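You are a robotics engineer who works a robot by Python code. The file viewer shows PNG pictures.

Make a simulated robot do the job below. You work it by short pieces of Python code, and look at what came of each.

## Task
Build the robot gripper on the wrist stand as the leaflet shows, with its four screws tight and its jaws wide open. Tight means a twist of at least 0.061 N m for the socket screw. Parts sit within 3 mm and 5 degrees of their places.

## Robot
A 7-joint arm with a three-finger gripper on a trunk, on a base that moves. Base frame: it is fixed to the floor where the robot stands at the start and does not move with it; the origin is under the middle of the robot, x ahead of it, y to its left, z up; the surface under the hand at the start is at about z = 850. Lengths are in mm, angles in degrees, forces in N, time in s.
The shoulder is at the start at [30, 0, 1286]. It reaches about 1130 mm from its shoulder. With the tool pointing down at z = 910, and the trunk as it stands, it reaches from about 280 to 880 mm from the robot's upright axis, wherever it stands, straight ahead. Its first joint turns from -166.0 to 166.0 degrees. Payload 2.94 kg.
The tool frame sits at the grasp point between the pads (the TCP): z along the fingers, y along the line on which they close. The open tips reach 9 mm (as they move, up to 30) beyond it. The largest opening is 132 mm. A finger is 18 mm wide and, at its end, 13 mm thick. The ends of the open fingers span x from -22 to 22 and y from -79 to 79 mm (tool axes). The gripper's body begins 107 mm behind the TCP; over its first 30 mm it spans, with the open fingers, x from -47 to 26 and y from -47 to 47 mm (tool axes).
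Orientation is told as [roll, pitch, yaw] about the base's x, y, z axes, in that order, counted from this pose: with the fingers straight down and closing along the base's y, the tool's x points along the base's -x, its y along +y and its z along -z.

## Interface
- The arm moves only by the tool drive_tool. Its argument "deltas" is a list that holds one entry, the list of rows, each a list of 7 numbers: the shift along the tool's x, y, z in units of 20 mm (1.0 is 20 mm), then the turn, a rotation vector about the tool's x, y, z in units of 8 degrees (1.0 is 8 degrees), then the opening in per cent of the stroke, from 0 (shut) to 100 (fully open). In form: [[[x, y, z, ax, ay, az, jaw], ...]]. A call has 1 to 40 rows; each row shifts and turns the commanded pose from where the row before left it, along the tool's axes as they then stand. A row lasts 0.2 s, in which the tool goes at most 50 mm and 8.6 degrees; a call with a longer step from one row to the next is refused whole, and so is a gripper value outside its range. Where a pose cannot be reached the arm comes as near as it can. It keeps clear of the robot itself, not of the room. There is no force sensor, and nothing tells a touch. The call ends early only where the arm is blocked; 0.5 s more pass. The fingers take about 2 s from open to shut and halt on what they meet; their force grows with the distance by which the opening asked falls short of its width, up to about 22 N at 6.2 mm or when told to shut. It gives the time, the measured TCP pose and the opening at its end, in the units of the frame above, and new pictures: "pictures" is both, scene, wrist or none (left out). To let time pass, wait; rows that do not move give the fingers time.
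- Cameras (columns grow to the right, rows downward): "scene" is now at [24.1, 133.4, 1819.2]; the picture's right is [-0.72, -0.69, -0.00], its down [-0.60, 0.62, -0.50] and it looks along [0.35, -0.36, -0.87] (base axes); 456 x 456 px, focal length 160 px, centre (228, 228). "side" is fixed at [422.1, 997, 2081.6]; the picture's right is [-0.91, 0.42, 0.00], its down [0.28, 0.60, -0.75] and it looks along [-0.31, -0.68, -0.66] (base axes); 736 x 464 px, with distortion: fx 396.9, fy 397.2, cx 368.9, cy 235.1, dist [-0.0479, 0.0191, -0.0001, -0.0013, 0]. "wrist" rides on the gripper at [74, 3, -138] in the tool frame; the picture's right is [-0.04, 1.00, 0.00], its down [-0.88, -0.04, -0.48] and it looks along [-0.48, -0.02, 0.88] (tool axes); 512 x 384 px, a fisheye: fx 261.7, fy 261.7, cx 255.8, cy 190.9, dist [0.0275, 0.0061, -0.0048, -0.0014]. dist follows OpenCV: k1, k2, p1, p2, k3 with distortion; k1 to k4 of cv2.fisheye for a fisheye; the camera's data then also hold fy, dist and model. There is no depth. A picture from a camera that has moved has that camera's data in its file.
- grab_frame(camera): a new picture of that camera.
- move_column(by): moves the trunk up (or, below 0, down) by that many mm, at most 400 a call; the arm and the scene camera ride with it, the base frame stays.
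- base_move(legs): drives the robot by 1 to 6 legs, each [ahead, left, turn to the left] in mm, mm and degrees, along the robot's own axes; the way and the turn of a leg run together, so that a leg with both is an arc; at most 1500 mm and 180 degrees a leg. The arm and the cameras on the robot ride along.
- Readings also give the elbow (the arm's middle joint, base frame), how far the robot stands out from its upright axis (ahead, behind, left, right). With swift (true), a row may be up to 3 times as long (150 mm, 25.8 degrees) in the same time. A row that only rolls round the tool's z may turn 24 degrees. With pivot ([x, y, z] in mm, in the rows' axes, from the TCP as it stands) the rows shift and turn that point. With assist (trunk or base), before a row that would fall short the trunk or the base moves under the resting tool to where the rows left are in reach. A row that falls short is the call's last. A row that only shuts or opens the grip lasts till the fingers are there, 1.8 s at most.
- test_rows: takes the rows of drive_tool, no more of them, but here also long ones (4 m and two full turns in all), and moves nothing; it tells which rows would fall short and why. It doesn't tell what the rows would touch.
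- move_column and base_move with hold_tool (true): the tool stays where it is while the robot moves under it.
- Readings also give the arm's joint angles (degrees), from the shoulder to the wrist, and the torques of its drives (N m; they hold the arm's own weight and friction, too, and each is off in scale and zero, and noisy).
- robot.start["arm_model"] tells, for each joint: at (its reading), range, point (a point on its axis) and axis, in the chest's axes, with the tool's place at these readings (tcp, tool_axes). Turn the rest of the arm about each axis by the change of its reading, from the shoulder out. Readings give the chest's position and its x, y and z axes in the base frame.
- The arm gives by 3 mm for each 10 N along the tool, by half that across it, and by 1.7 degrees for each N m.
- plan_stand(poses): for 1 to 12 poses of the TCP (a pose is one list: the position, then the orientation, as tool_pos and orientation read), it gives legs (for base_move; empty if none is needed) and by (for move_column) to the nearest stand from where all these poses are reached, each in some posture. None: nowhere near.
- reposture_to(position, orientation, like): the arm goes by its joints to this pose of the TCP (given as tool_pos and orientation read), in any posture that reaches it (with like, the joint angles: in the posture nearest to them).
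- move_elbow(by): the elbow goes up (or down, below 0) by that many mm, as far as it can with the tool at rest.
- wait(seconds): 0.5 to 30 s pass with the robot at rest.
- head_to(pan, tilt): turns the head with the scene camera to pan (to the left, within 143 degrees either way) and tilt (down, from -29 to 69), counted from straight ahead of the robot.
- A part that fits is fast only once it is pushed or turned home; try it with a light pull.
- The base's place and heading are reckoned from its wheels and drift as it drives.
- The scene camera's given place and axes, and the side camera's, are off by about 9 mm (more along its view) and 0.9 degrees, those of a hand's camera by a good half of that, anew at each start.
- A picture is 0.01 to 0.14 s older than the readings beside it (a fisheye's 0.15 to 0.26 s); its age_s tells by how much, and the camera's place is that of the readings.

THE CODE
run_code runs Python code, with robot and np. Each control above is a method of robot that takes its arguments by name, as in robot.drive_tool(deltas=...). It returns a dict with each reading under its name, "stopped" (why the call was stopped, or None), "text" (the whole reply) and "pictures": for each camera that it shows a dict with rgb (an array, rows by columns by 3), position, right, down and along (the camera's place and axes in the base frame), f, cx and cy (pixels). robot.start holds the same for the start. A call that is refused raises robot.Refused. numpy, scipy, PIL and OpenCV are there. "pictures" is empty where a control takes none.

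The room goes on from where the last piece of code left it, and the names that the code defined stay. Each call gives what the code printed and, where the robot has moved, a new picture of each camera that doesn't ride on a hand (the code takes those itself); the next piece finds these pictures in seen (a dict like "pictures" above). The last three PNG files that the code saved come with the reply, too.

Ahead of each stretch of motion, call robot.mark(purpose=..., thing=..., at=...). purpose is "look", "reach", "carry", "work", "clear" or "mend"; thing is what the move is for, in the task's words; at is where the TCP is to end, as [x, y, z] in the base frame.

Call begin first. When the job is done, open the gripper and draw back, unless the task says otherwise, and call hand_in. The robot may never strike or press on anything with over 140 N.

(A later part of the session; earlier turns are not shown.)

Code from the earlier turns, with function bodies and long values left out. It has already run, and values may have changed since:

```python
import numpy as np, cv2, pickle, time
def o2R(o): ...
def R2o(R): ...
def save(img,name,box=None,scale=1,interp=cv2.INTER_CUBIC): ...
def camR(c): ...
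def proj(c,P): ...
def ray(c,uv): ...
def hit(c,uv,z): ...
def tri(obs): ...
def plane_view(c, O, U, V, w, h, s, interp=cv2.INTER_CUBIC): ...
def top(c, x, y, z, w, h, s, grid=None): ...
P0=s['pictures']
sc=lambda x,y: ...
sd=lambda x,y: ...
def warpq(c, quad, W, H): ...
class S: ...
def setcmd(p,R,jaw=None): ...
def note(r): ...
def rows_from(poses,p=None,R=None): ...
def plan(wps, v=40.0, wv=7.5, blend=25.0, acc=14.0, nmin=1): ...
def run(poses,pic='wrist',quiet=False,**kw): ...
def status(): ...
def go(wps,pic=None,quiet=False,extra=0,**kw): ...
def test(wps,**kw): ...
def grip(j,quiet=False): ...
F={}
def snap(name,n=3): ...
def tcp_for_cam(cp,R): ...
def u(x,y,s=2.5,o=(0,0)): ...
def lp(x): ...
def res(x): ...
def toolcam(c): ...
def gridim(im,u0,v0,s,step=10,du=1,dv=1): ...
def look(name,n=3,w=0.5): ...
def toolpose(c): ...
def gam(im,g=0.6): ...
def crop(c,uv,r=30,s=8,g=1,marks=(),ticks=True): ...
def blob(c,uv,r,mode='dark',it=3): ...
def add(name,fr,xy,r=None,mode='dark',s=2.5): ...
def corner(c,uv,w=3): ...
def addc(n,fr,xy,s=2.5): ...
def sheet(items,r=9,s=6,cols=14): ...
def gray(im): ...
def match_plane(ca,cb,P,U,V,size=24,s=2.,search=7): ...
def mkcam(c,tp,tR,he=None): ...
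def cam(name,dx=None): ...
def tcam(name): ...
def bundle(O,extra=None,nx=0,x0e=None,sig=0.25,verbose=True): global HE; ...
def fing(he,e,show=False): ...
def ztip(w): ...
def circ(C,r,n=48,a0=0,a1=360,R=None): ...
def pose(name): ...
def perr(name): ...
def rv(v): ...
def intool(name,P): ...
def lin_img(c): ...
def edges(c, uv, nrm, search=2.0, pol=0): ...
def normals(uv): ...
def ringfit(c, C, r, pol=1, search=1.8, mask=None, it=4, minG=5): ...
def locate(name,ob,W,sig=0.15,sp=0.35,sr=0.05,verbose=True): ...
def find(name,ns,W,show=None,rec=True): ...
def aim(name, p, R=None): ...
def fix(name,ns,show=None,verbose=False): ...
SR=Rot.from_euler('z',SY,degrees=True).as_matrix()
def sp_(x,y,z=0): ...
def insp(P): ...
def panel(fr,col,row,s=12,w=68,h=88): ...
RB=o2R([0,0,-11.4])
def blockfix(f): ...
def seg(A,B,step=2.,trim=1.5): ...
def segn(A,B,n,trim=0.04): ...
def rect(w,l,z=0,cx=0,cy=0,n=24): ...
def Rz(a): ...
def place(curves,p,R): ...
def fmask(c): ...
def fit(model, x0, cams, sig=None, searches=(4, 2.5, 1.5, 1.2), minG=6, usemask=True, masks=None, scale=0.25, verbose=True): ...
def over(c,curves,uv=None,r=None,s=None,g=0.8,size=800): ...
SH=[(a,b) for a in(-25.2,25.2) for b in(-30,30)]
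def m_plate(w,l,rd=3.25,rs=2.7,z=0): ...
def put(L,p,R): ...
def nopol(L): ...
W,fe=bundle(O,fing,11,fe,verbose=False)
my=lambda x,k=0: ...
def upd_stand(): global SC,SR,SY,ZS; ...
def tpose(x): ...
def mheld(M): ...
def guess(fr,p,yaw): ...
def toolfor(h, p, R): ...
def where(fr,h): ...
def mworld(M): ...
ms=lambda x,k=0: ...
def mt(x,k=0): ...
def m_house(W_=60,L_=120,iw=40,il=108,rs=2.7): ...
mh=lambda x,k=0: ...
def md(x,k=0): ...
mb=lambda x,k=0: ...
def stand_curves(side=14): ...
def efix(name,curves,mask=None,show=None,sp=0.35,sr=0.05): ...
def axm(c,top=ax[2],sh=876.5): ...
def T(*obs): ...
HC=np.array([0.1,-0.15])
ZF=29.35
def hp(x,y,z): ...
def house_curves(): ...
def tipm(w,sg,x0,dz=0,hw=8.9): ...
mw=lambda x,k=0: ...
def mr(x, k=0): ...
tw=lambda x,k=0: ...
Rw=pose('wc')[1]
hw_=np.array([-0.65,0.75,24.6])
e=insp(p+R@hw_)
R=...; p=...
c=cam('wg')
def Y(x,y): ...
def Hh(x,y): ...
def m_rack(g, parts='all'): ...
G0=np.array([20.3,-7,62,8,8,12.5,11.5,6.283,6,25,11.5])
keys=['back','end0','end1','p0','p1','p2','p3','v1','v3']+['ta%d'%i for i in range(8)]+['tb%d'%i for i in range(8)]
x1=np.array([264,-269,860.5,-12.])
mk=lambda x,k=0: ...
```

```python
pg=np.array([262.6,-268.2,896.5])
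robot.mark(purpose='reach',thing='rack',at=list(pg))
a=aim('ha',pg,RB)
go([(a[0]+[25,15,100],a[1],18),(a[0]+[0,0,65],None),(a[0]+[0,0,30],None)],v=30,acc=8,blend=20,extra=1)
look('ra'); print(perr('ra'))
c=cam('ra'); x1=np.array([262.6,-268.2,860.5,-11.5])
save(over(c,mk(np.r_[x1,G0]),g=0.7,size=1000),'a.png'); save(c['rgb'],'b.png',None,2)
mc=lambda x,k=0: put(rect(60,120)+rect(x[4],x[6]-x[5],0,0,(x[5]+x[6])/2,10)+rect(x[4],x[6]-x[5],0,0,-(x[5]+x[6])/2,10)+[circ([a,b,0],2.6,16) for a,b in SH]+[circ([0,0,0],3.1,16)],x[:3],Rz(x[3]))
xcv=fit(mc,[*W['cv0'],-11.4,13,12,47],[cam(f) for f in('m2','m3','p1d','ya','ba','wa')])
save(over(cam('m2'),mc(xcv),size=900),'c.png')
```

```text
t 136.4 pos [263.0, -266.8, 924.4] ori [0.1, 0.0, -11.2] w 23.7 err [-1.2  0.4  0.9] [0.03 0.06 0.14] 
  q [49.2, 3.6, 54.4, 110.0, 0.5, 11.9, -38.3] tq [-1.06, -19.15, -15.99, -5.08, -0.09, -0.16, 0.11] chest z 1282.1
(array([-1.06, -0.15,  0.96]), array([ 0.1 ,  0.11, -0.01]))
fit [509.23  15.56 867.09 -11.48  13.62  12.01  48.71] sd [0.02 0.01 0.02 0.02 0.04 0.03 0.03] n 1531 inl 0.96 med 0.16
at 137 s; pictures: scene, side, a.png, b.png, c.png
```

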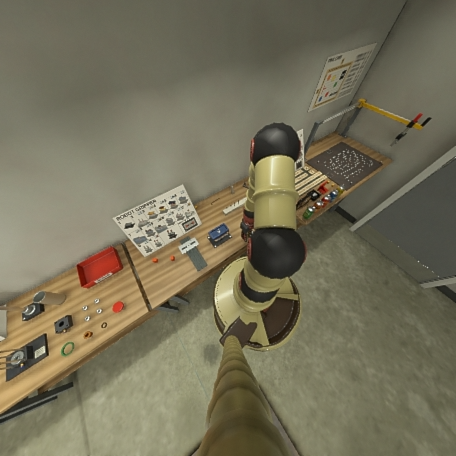

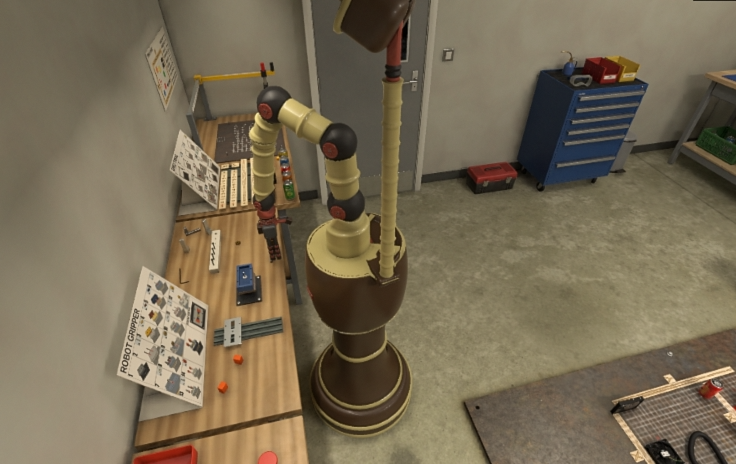

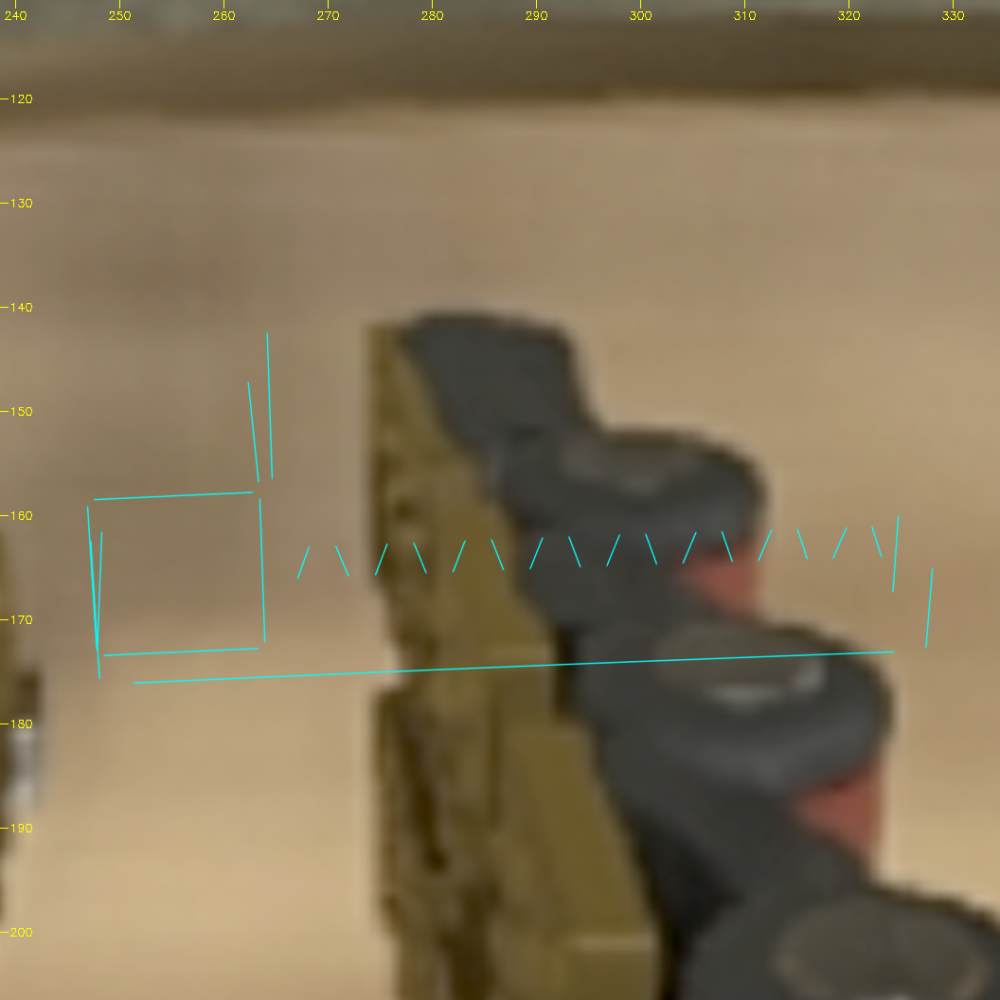

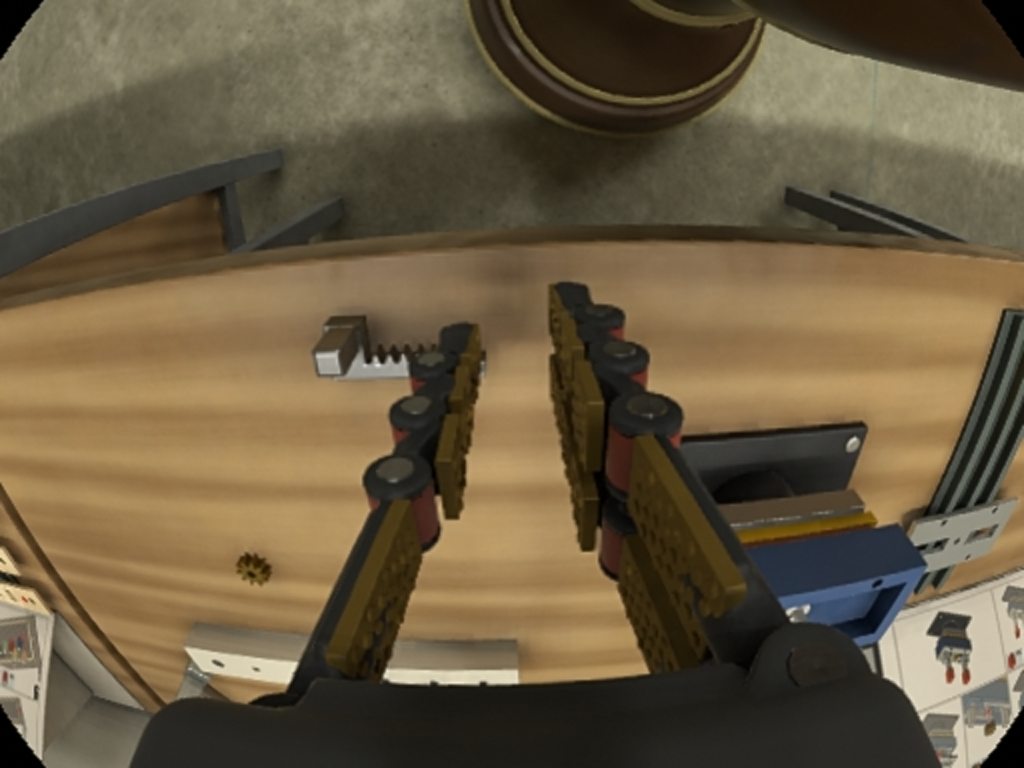

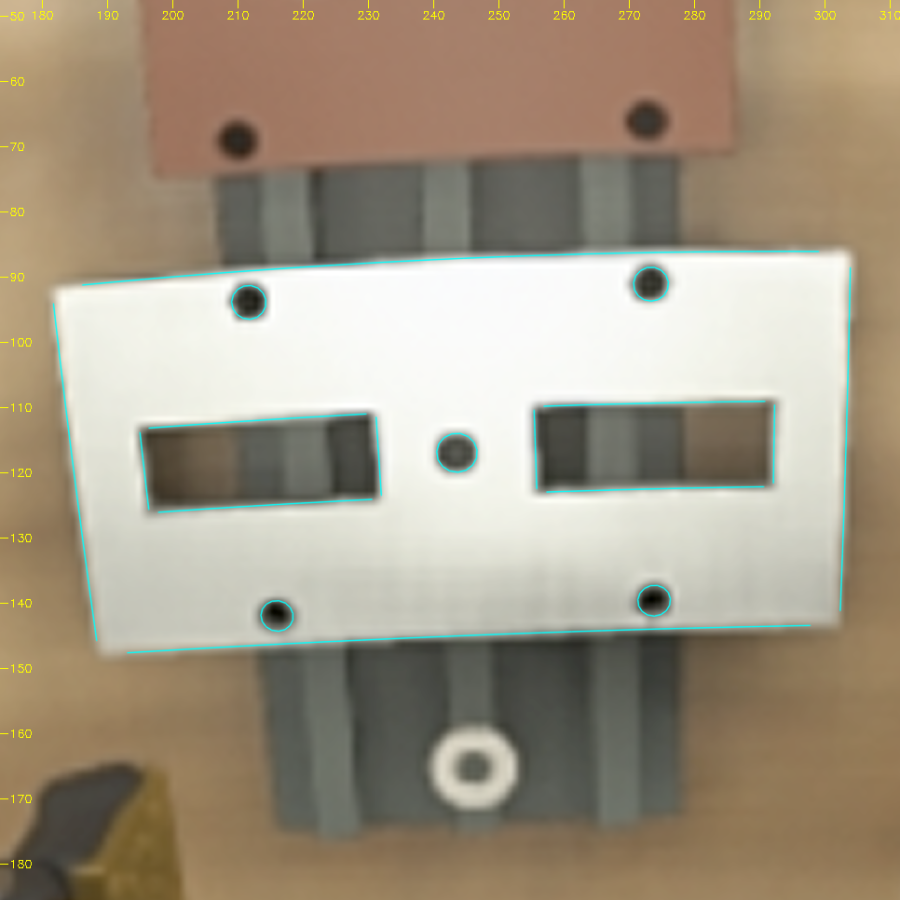

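```python
c=cam('ra'); im=cv2.resize(c['rgb'],None,fx=2,fy=2)
for n in('gear','b2','k1','k2'):
    q=(proj(c,W[n])+.5)*2; cv2.circle(im,(int(q[0]),int(q[1])),6,(255,0,255),1)
for q in house_curves(): cv2.polylines(im,[np.round((proj(c,q)+.5)*2).astype(np.int32)],False,(0,255,255),1)
save(im,'a.png')
save(np.hstack([top(cam(f),270,-280,860.5,120,240,2.6,20) for f in('start','he','xf','wg','ra')]),'b.png')
save(np.hstack([cv2.resize(P0['side']['rgb'][220:300,230:310],None,fx=8,fy=8,interpolation=cv2.INTER_CUBIC),cv2.resize(seen['side']['rgb'][220:300,230:310],None,fx=8,fy=8,interpolation=cv2.INTER_CUBIC)]),'c.png')
print(hit(c,u(328,362,2),885), F['ra']['position'],F['ra']['tp'],F['ra']['age_s'])
```

```text
[ 256.67 -340.75  885.  ] [ 191.2 -250.6 1062.8] [ 263.2 -266.8  924.4] 0.219
at 137 s; pictures: a.png, b.png, c.png
```

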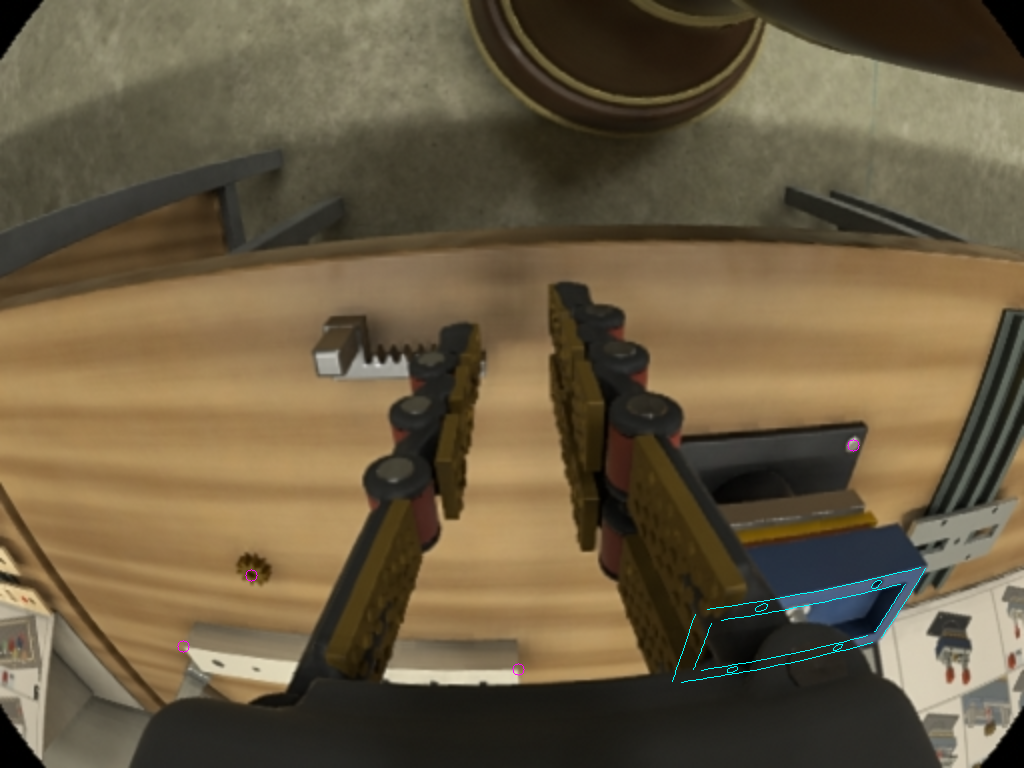

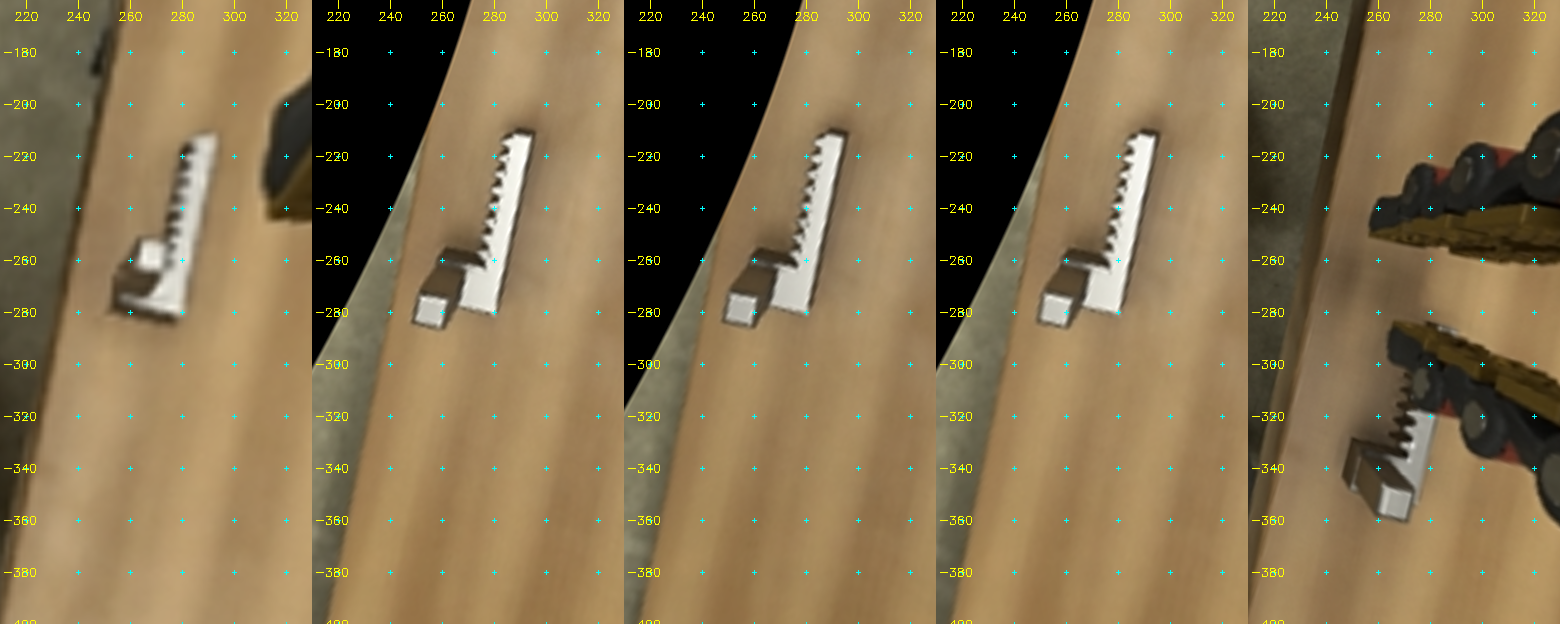

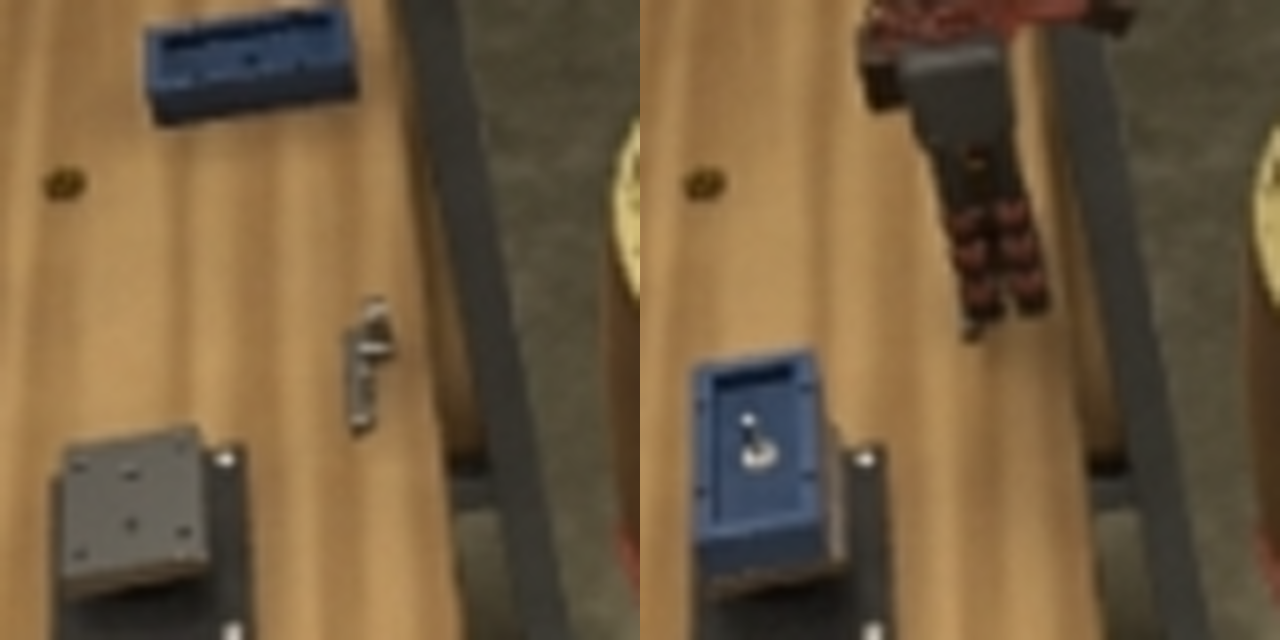

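```python
look('ra2',w=1.0); print(np.abs(F['ra2']['rgb'][150:200,150:210].astype(int)-F['ra']['rgb'][150:200,150:210]).max())
c=cam('ra2')
keysA=['back','p0','p1','p2','p3','v0','v3','v2','blk']
mk2=lambda x,k=0: put([m_rack(G0)[q] for q in keysA],x[:3],Rz(x[3]))
x1=fit(mk2,[256.7,-340.7,860.5,-13],[c],sig=[3,3,.1,5])
save(over(c,mk2(x1),g=0.7,size=900),'a.png')
pg=np.array([x1[0],x1[1],896.5]); R1=o2R([0,0,x1[3]])
robot.mark(purpose='reach',thing='rack',at=list(pg))
go([aim('ra2',pg+[0,0,27],R1)],v=24,acc=8,extra=1)
look('rb'); print(perr('rb'))
c=cam('rb'); save(over(c,mk(np.r_[x1,G0]),g=0.7,size=1000),'b.png')
```

```text
20
fit [ 257.18 -341.29  860.46  -13.78] sd [0.07 0.08 0.1  0.43] n 83 inl 0.71 med 0.24
t 139.8 pos [256.5, -341.8, 927.0] ori [0.0, -0.1, -13.8] w 23.7 err [-1.8 -0.6  4.5] [ 0.08  0.01 -0.04] 
  q [56.6, 8.6, 51.7, 102.9, 0.5, 16.5, -43.3] tq [0.51, -21.36, -17.6, -6.48, -0.12, 0.08, 0.07] chest z 1283.0
(array([-1.49, -0.76,  3.89]), array([ 0.1 , -0.03, -0.05]))
at 140 s; pictures: scene, side, a.png, b.png
```

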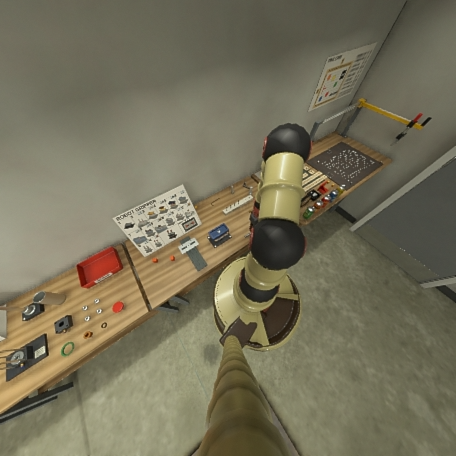

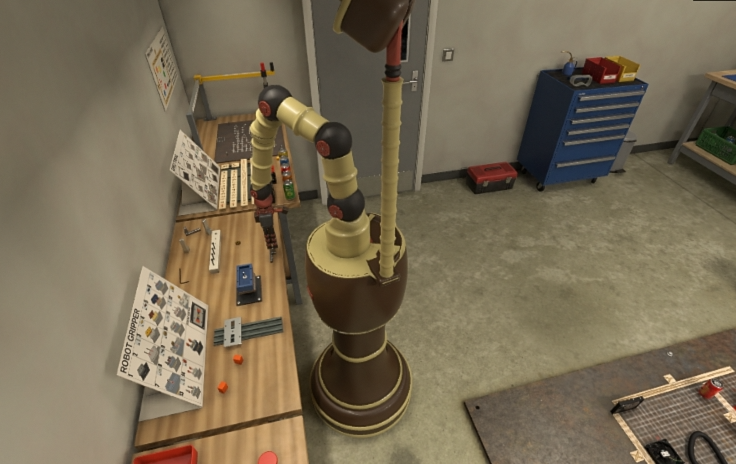

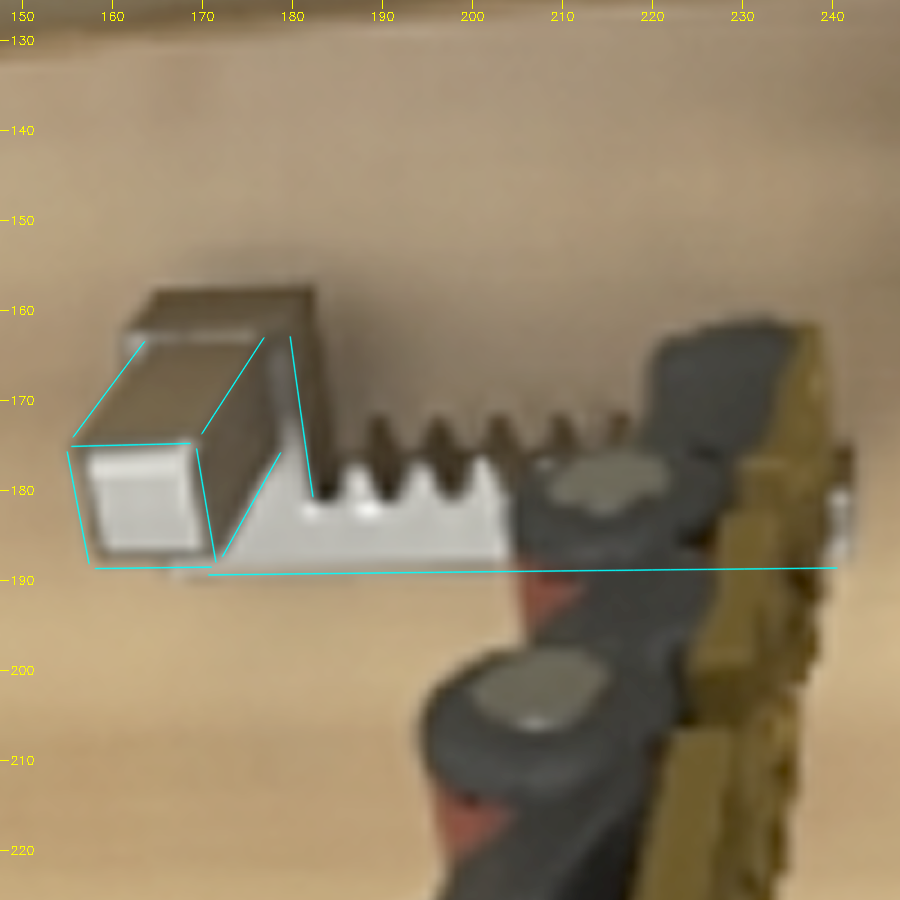

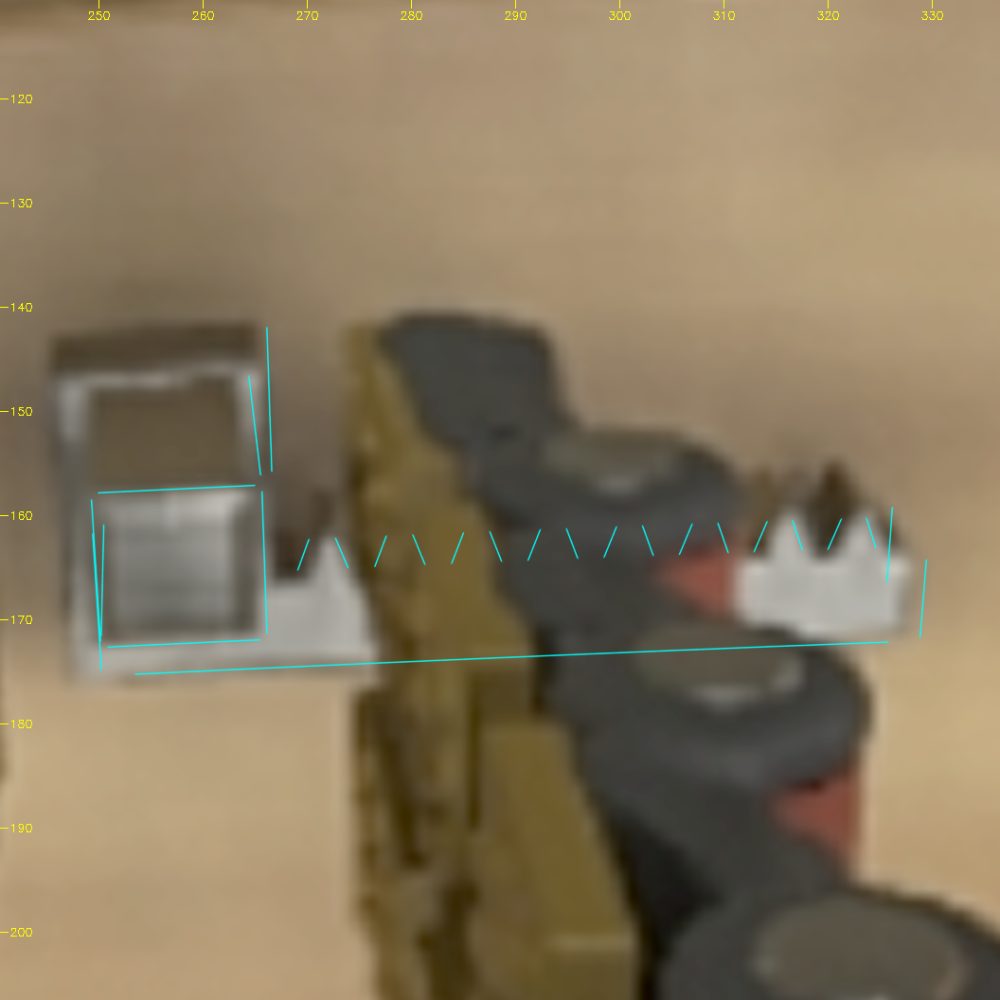

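```python
def m_rack(g):
    xb_,y0,y1,yb,xt,xr_,t0,pi_,ph,H,bh,x0=g
    L={}
    L['back']=segn([xb_,y0,0],[xb_,y1,0],36); L['end0']=segn([ph+3,y0,0],[xb_,y0,0],8); L['end1']=segn([xr_+.5,y1,0],[xb_,y1,0],6)
    L['end0b']=segn([x0,y0,-bh],[xb_,y0,-bh],12)
    L['blk']=segn([x0,yb,0],[xr_,yb,0],10); L['front']=segn([x0,y0,0],[x0,yb,0],10); L['frontb']=segn([x0,y0,-bh],[x0,yb,-bh],10)
    for i in range(8):
        yc=t0+i*pi_; hw0=pi_/4+(xt-10)*0.364-0.1; hw1=pi_/4+(xr_-10)*0.364-0.1
        L['ta%d'%i]=segn([xt,yc-hw0,0],[xr_,yc-hw1,0],4,0.25); L['tb%d'%i]=segn([xt,yc+hw0,0],[xr_,yc+hw1,0],4,0.25)
        L['tr%d'%i]=segn([xr_,yc-pi_/2-.3,0],[xr_,yc-pi_/2+.3,0],3,0)
    for i,q in enumerate(rect(2*ph,2*ph,H-1,n=8)): L['p%d'%i]=q
    for i,q in enumerate(rect(2*ph-2,2*ph-2,H,n=8)): L['q%d'%i]=q
    for i,(a,b) in enumerate(((-1,-1),(1,-1),(1,1),(-1,1))): L['v%d'%i]=segn([a*ph,b*ph,1],[a*ph,b*ph,H-2],12)
    L['backb']=segn([xb_,y0,-bh],[xb_,y1,-bh],36); L['end1b']=segn([xr_,y1,-bh],[xb_,y1,-bh],6); L['blkb']=segn([x0,yb,-bh],[xt,yb,-bh],10)
    return L
TEETH=['ta%d'%i for i in range(8)]+['tb%d'%i for i in range(8)]+['tr%d'%i for i in range(8)]
G0=np.array([20.3,-8,63,8,8,12.5,12.0,6.283,6,25,11.5,-7])
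views=[('yc',0,['back','end0','end1','p0','q1','q2','v1','v3','blkb','end1b']+TEETH),('he',0,['back','end0','end1','p0','q1','q2','v1','v3','blkb','end1b']+TEETH),
('p1d',0,['back','end0','end1','p0','q1','q2','v1','v3','blkb','end1b']+TEETH),('start',0,['back','end0','end1','v1','end0b','frontb']),
('ra2',1,['back','frontb','blkb','p0','p1','v0','v2','q3','q2']+TEETH),('rb',1,['back','end0','end1','frontb','p1','p2','p0','q3']+TEETH)]
def mj(x,k=0):
    f,w,ks=views[k]; L=m_rack(x[7:]); o=x[3*w:3*w+3]
    return put([L[q] for q in ks],np.array([o[0],o[1],x[6]]),Rz(o[2]))
xj=fit(mj,np.r_[262.6,-268.2,-11.5,x1[0],x1[1]-.4,x1[3],860.5,G0],[cam(v[0]) for v in views],sig=[9]*7+[1,2,2,2,.01,.5,2,.05,.3,2,1,1],searches=(2,1.5,1.2,1.2))
G=xj[7:].copy()
save(np.vstack([np.hstack([over(cam(views[k][0]),mj(xj,k),g=0.7,size=750) for k in ks]) for ks in((0,3),(4,5))]),'a.png')
```

```text
fit [ 262.53 -268.37  -12.25  257.83 -341.86  -13.63  859.38   19.24   -8.6    60.8     7.46    8.     12.07   12.79    6.26    5.94   24.56   12.01   -6.21] sd [0.05 0.07 0.06 0.06 0.07 0.23 0.11 0.05 0.08 0.09 0.12 0.01 0.05 0.07 0.01 0.02 0.13 0.24 0.11] n 849 inl 0.93 med 0.16
at 140 s; pictures: a.png
```

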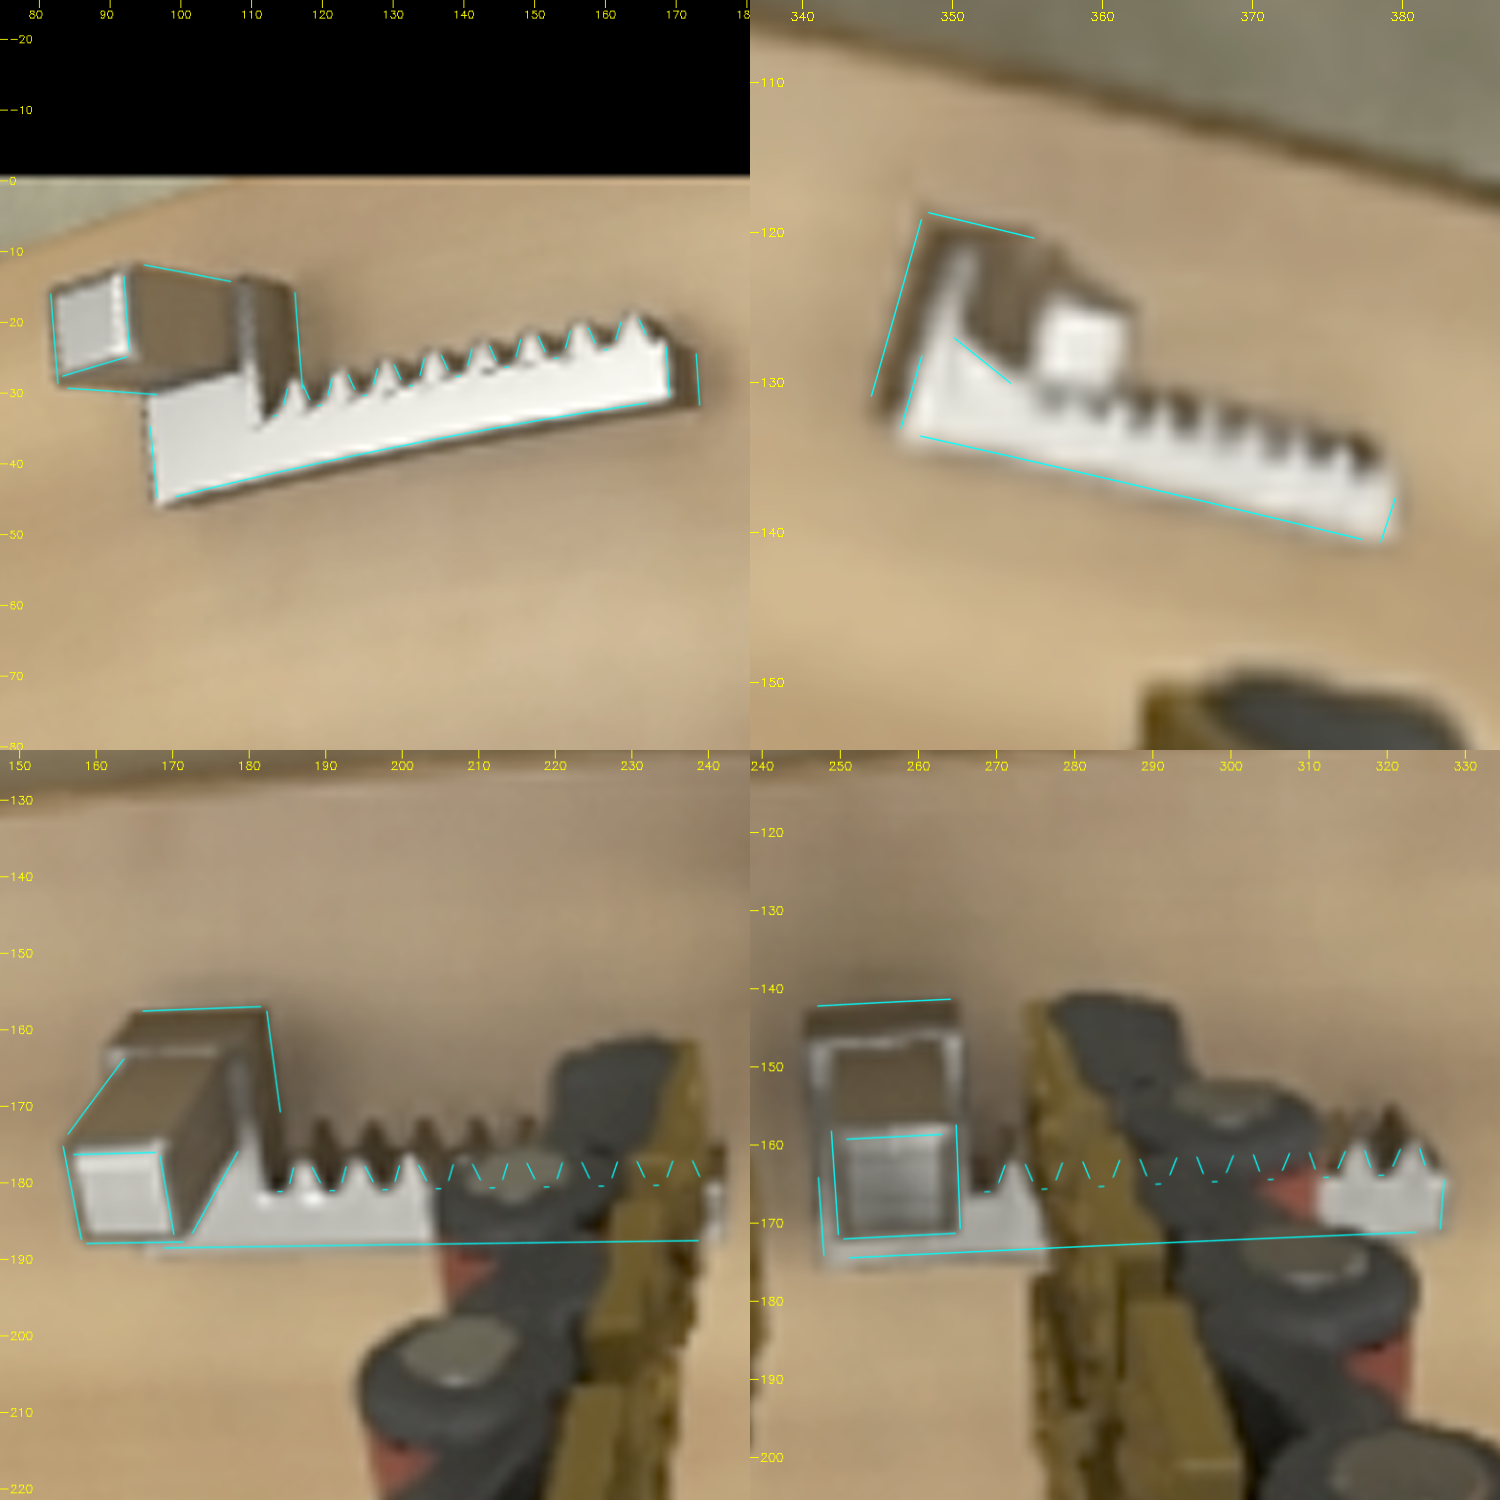

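```python
G[0]=19.7; G[1]=-8.5; G[6]=12.7; G[7]=6.283; G[8]=6; G[10]=11.2; G[5]=12.3
RK=m_rack(G)
kr=['back','end0','end1','frontb','p1','p2','p0','q3']+TEETH
mrk=lambda x,k=0: put([RK[q] for q in kr],x[:3],Rz(x[3]))
x1=fit(mrk,[257.8,-341.9,859.5,-13.6],[cam('rb')],sig=[3,3,.1,5],searches=(1.5,1.2))
pg=np.array([x1[0],x1[1],895.2]); R1=o2R([0,0,x1[3]])
a=aim('rb',pg,R1)
go([(a[0]+[0,0,16],a[1]),a],v=10,acc=5,extra=1)
look('rc'); x1=fit(mrk,x1,[cam('rc')],sig=[3,3,.1,5],searches=(2.5,1.5,1.2)); print(intool('rc',x1[:3]+[0,0,17]),perr('rc'))
save(over(cam('rc'),mrk(x1),g=0.7,size=900),'a.png')
```

```text
fit [ 257.69 -341.88  859.52  -13.58] sd [0.07 0.08 0.1  0.27] n 69 inl 0.81 med 0.29
t 141.6 pos [257.3, -342.6, 893.9] ori [0.1, -0.1, -13.8] w 23.9 err [-1.9 -1.5  2.6] [ 0.17 -0.15 -0.27] 
  q [56.6, 12.5, 53.5, 100.4, 0.6, 13.5, -43.3] tq [0.44, -22.82, -17.0, -5.24, -0.04, -0.12, 0.09] chest z 1283.0
fit [ 257.72 -341.55  859.54  -14.21] sd [0.09 0.06 0.1  0.26] n 55 inl 0.64 med 0.35
[ 0.2   0.52 17.33] (array([-1.42, -0.98,  2.56]), array([ 0.11, -0.13, -0.31]))
at 142 s; pictures: scene, side, a.png
```

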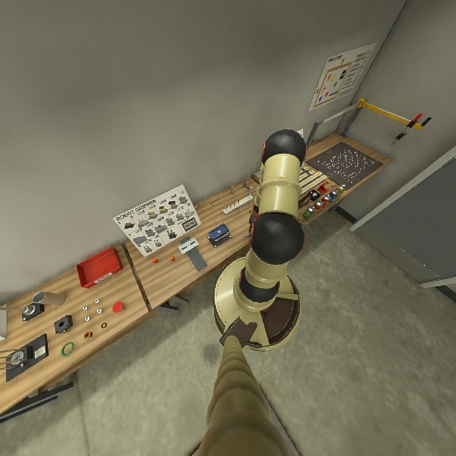

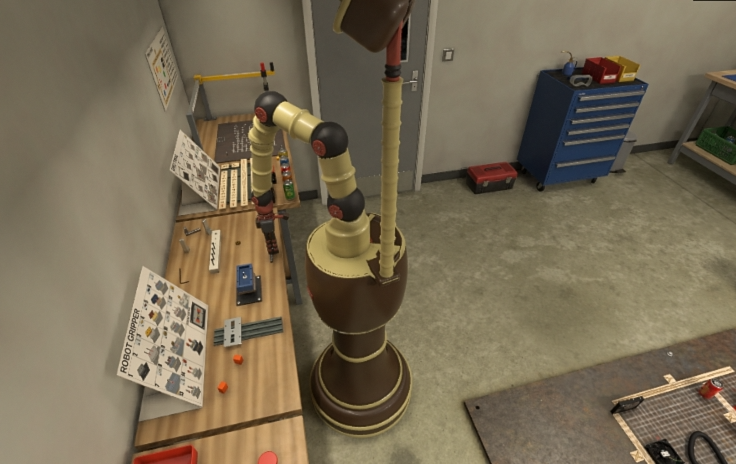

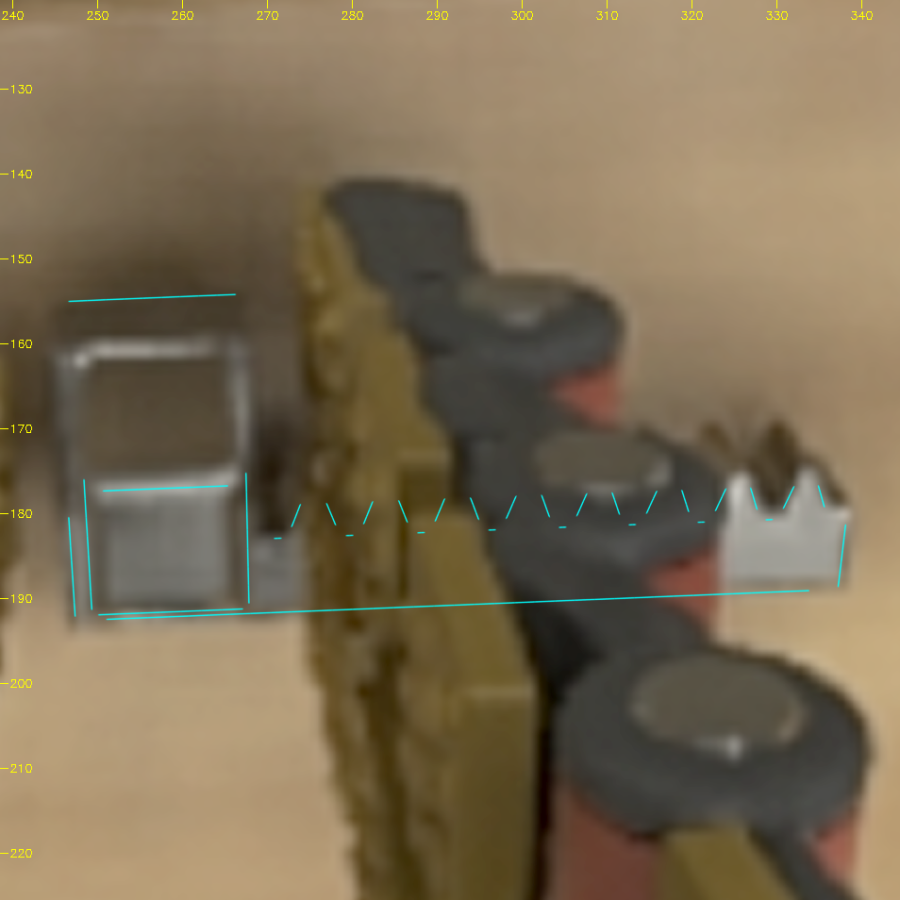

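```python
grip(0,quiet=True); look('rd'); print(S.w)
kh=['back','end0','end1','frontb','p1','p2','p0','q3']+[t for t in TEETH if t[-1] in '567']
MR=[RK[q] for q in kh]
g=guess('rd',x1[:3],-13.6); print(g)
hr=fit(mheld(MR),g,[tcam('rd')],sig=[2,2,.1,.2,.2,2],searches=(2,1.5,1.2))
save(over(tcam('rd'),mheld(MR)(hr),g=0.7,size=900),'a.png')
if 10<S.w<13:
    pg,Rg=toolfor(hr,hp(0,-41.2,56.5),SR)
    robot.mark(purpose='carry',thing='rack',at=list(pg-[0,0,16]))
    a=aim('wg',pg,Rg); p=S.p.copy()
    go([(p+[0,0,30],None),(p+[25,20,112],None),(a[0]+[0,0,22],a[1]),(a[0],None)],v=30,acc=8,blend=16,extra=1)
    look('re'); c=cam('re'); save(crop(c,(290,160),100,5,0.7),'b.png')
```

```text
12.1
[ 0.47  0.79 34.43  0.05  0.02 -0.24]
fit [-0.13  0.03 34.42  0.08  0.09 -0.27] sd [0.09 0.1  0.1  0.2  0.15 0.18] n 48 inl 0.77 med 0.17
t 146.7 pos [401.3, -207.7, 992.4] ori [0.1, -0.2, -11.7] w 12.1 err [-1.4  1.1  1.9] [ 0.11 -0.2   0.06] 
  q [29.6, 3.1, 46.6, 105.4, 0.6, 24.6, -18.4] tq [-0.05, -21.5, -18.61, -8.57, -0.05, -0.02, 0.11] chest z 1282.4
at 147 s; pictures: scene, side, a.png, b.png
```

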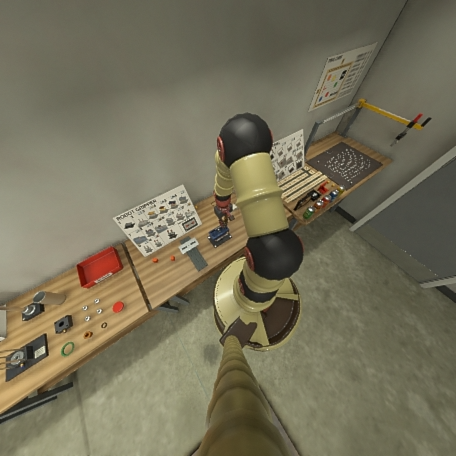

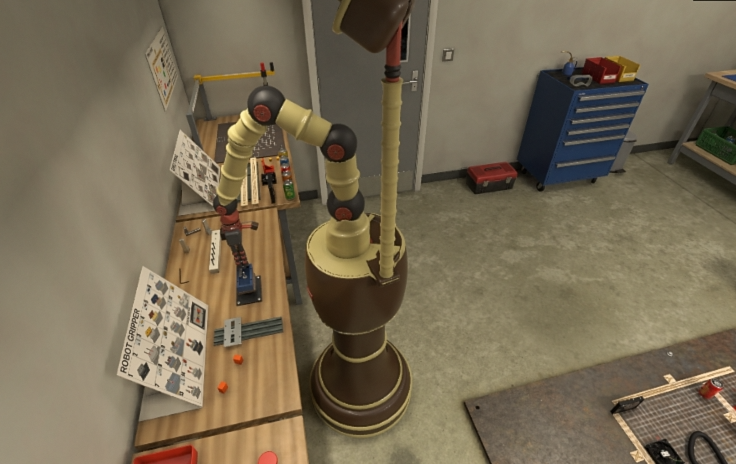

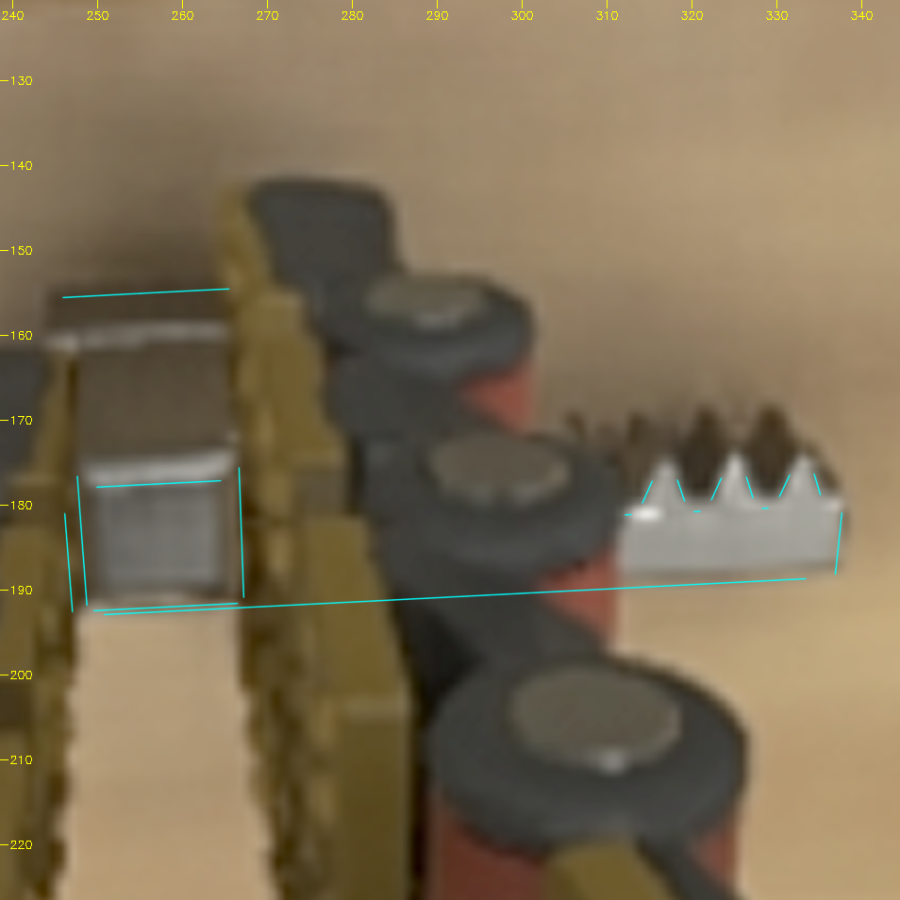

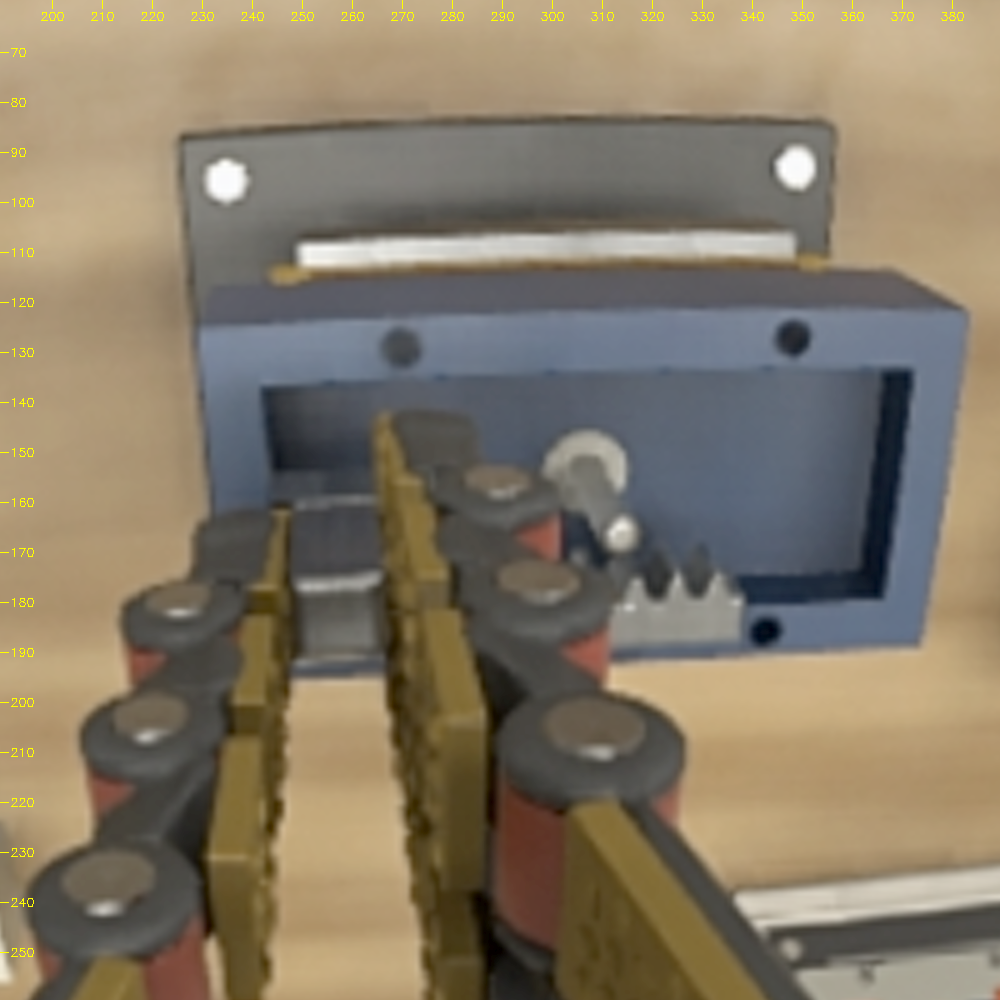

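```python
def hull_mask(c,P,m=None,grow=2):
    m=np.zeros((384,512),np.uint8) if m is None else m
    q=cv2.convexHull(proj(c,np.array(P,float)).astype(np.float32)); t=np.zeros_like(m); cv2.fillConvexPoly(t,np.round(q).astype(np.int32),1)
    return m|cv2.dilate(t,np.ones((2*grow+1,2*grow+1),np.uint8))
def rack_mask(c,p,R,m=None):
    for B in([[a,b,z] for a in(7.5,20) for b in(-8.5,61) for z in(0,-11.3)],[[a,b,z] for a in(-6.5,20) for b in(-8.5,8) for z in(0,-11.3)],[[a,b,z] for a in(-6,6) for b in(-6,6) for z in(0,25)]):
        m=hull_mask(c,np.array(B)@R.T+p,m)
    return m
h2=fit(mheld(MR),hr+[0.6,0,0,0,0,0],[tcam('re')],sig=[2,2,.1,.2,.2,2],searches=(1.5,1.2))
efix('re',stand_curves()+house_curves(),rack_mask(tcam('re'),*tpose(h2))); print(where('re',h2))
save(np.hstack([crop(tcam(f),(257,172),25,16,1,[proj(tcam(f),q) for q in mheld(MR)(h2)]) for f in('rd','re')]),'a.png')
save(np.hstack([crop(tcam(f),(322,177),25,16,1,[proj(tcam(f),q) for q in mheld(MR)(h2)]) for f in('rd','re')]),'b.png')
```

```text
fit [ 0.01  0.07 34.43  0.11  0.42 -0.97] sd [0.1  0.11 0.1  0.19 0.16 0.17] n 49 inl 0.90 med 0.20
re efix dx [-0.07 -0.03 -0.14  0.04  0.03 -0.01] pose [ 402.13 -208.02  992.27] [  0.18  -0.06 -11.73] err [-0.57  0.74  1.78] [ 0.21 -0.08  0.03]
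(array([ -0.7 , -40.87,  56.25]), array([0.07, 0.35, 0.67]))
at 147 s; pictures: a.png, b.png
```

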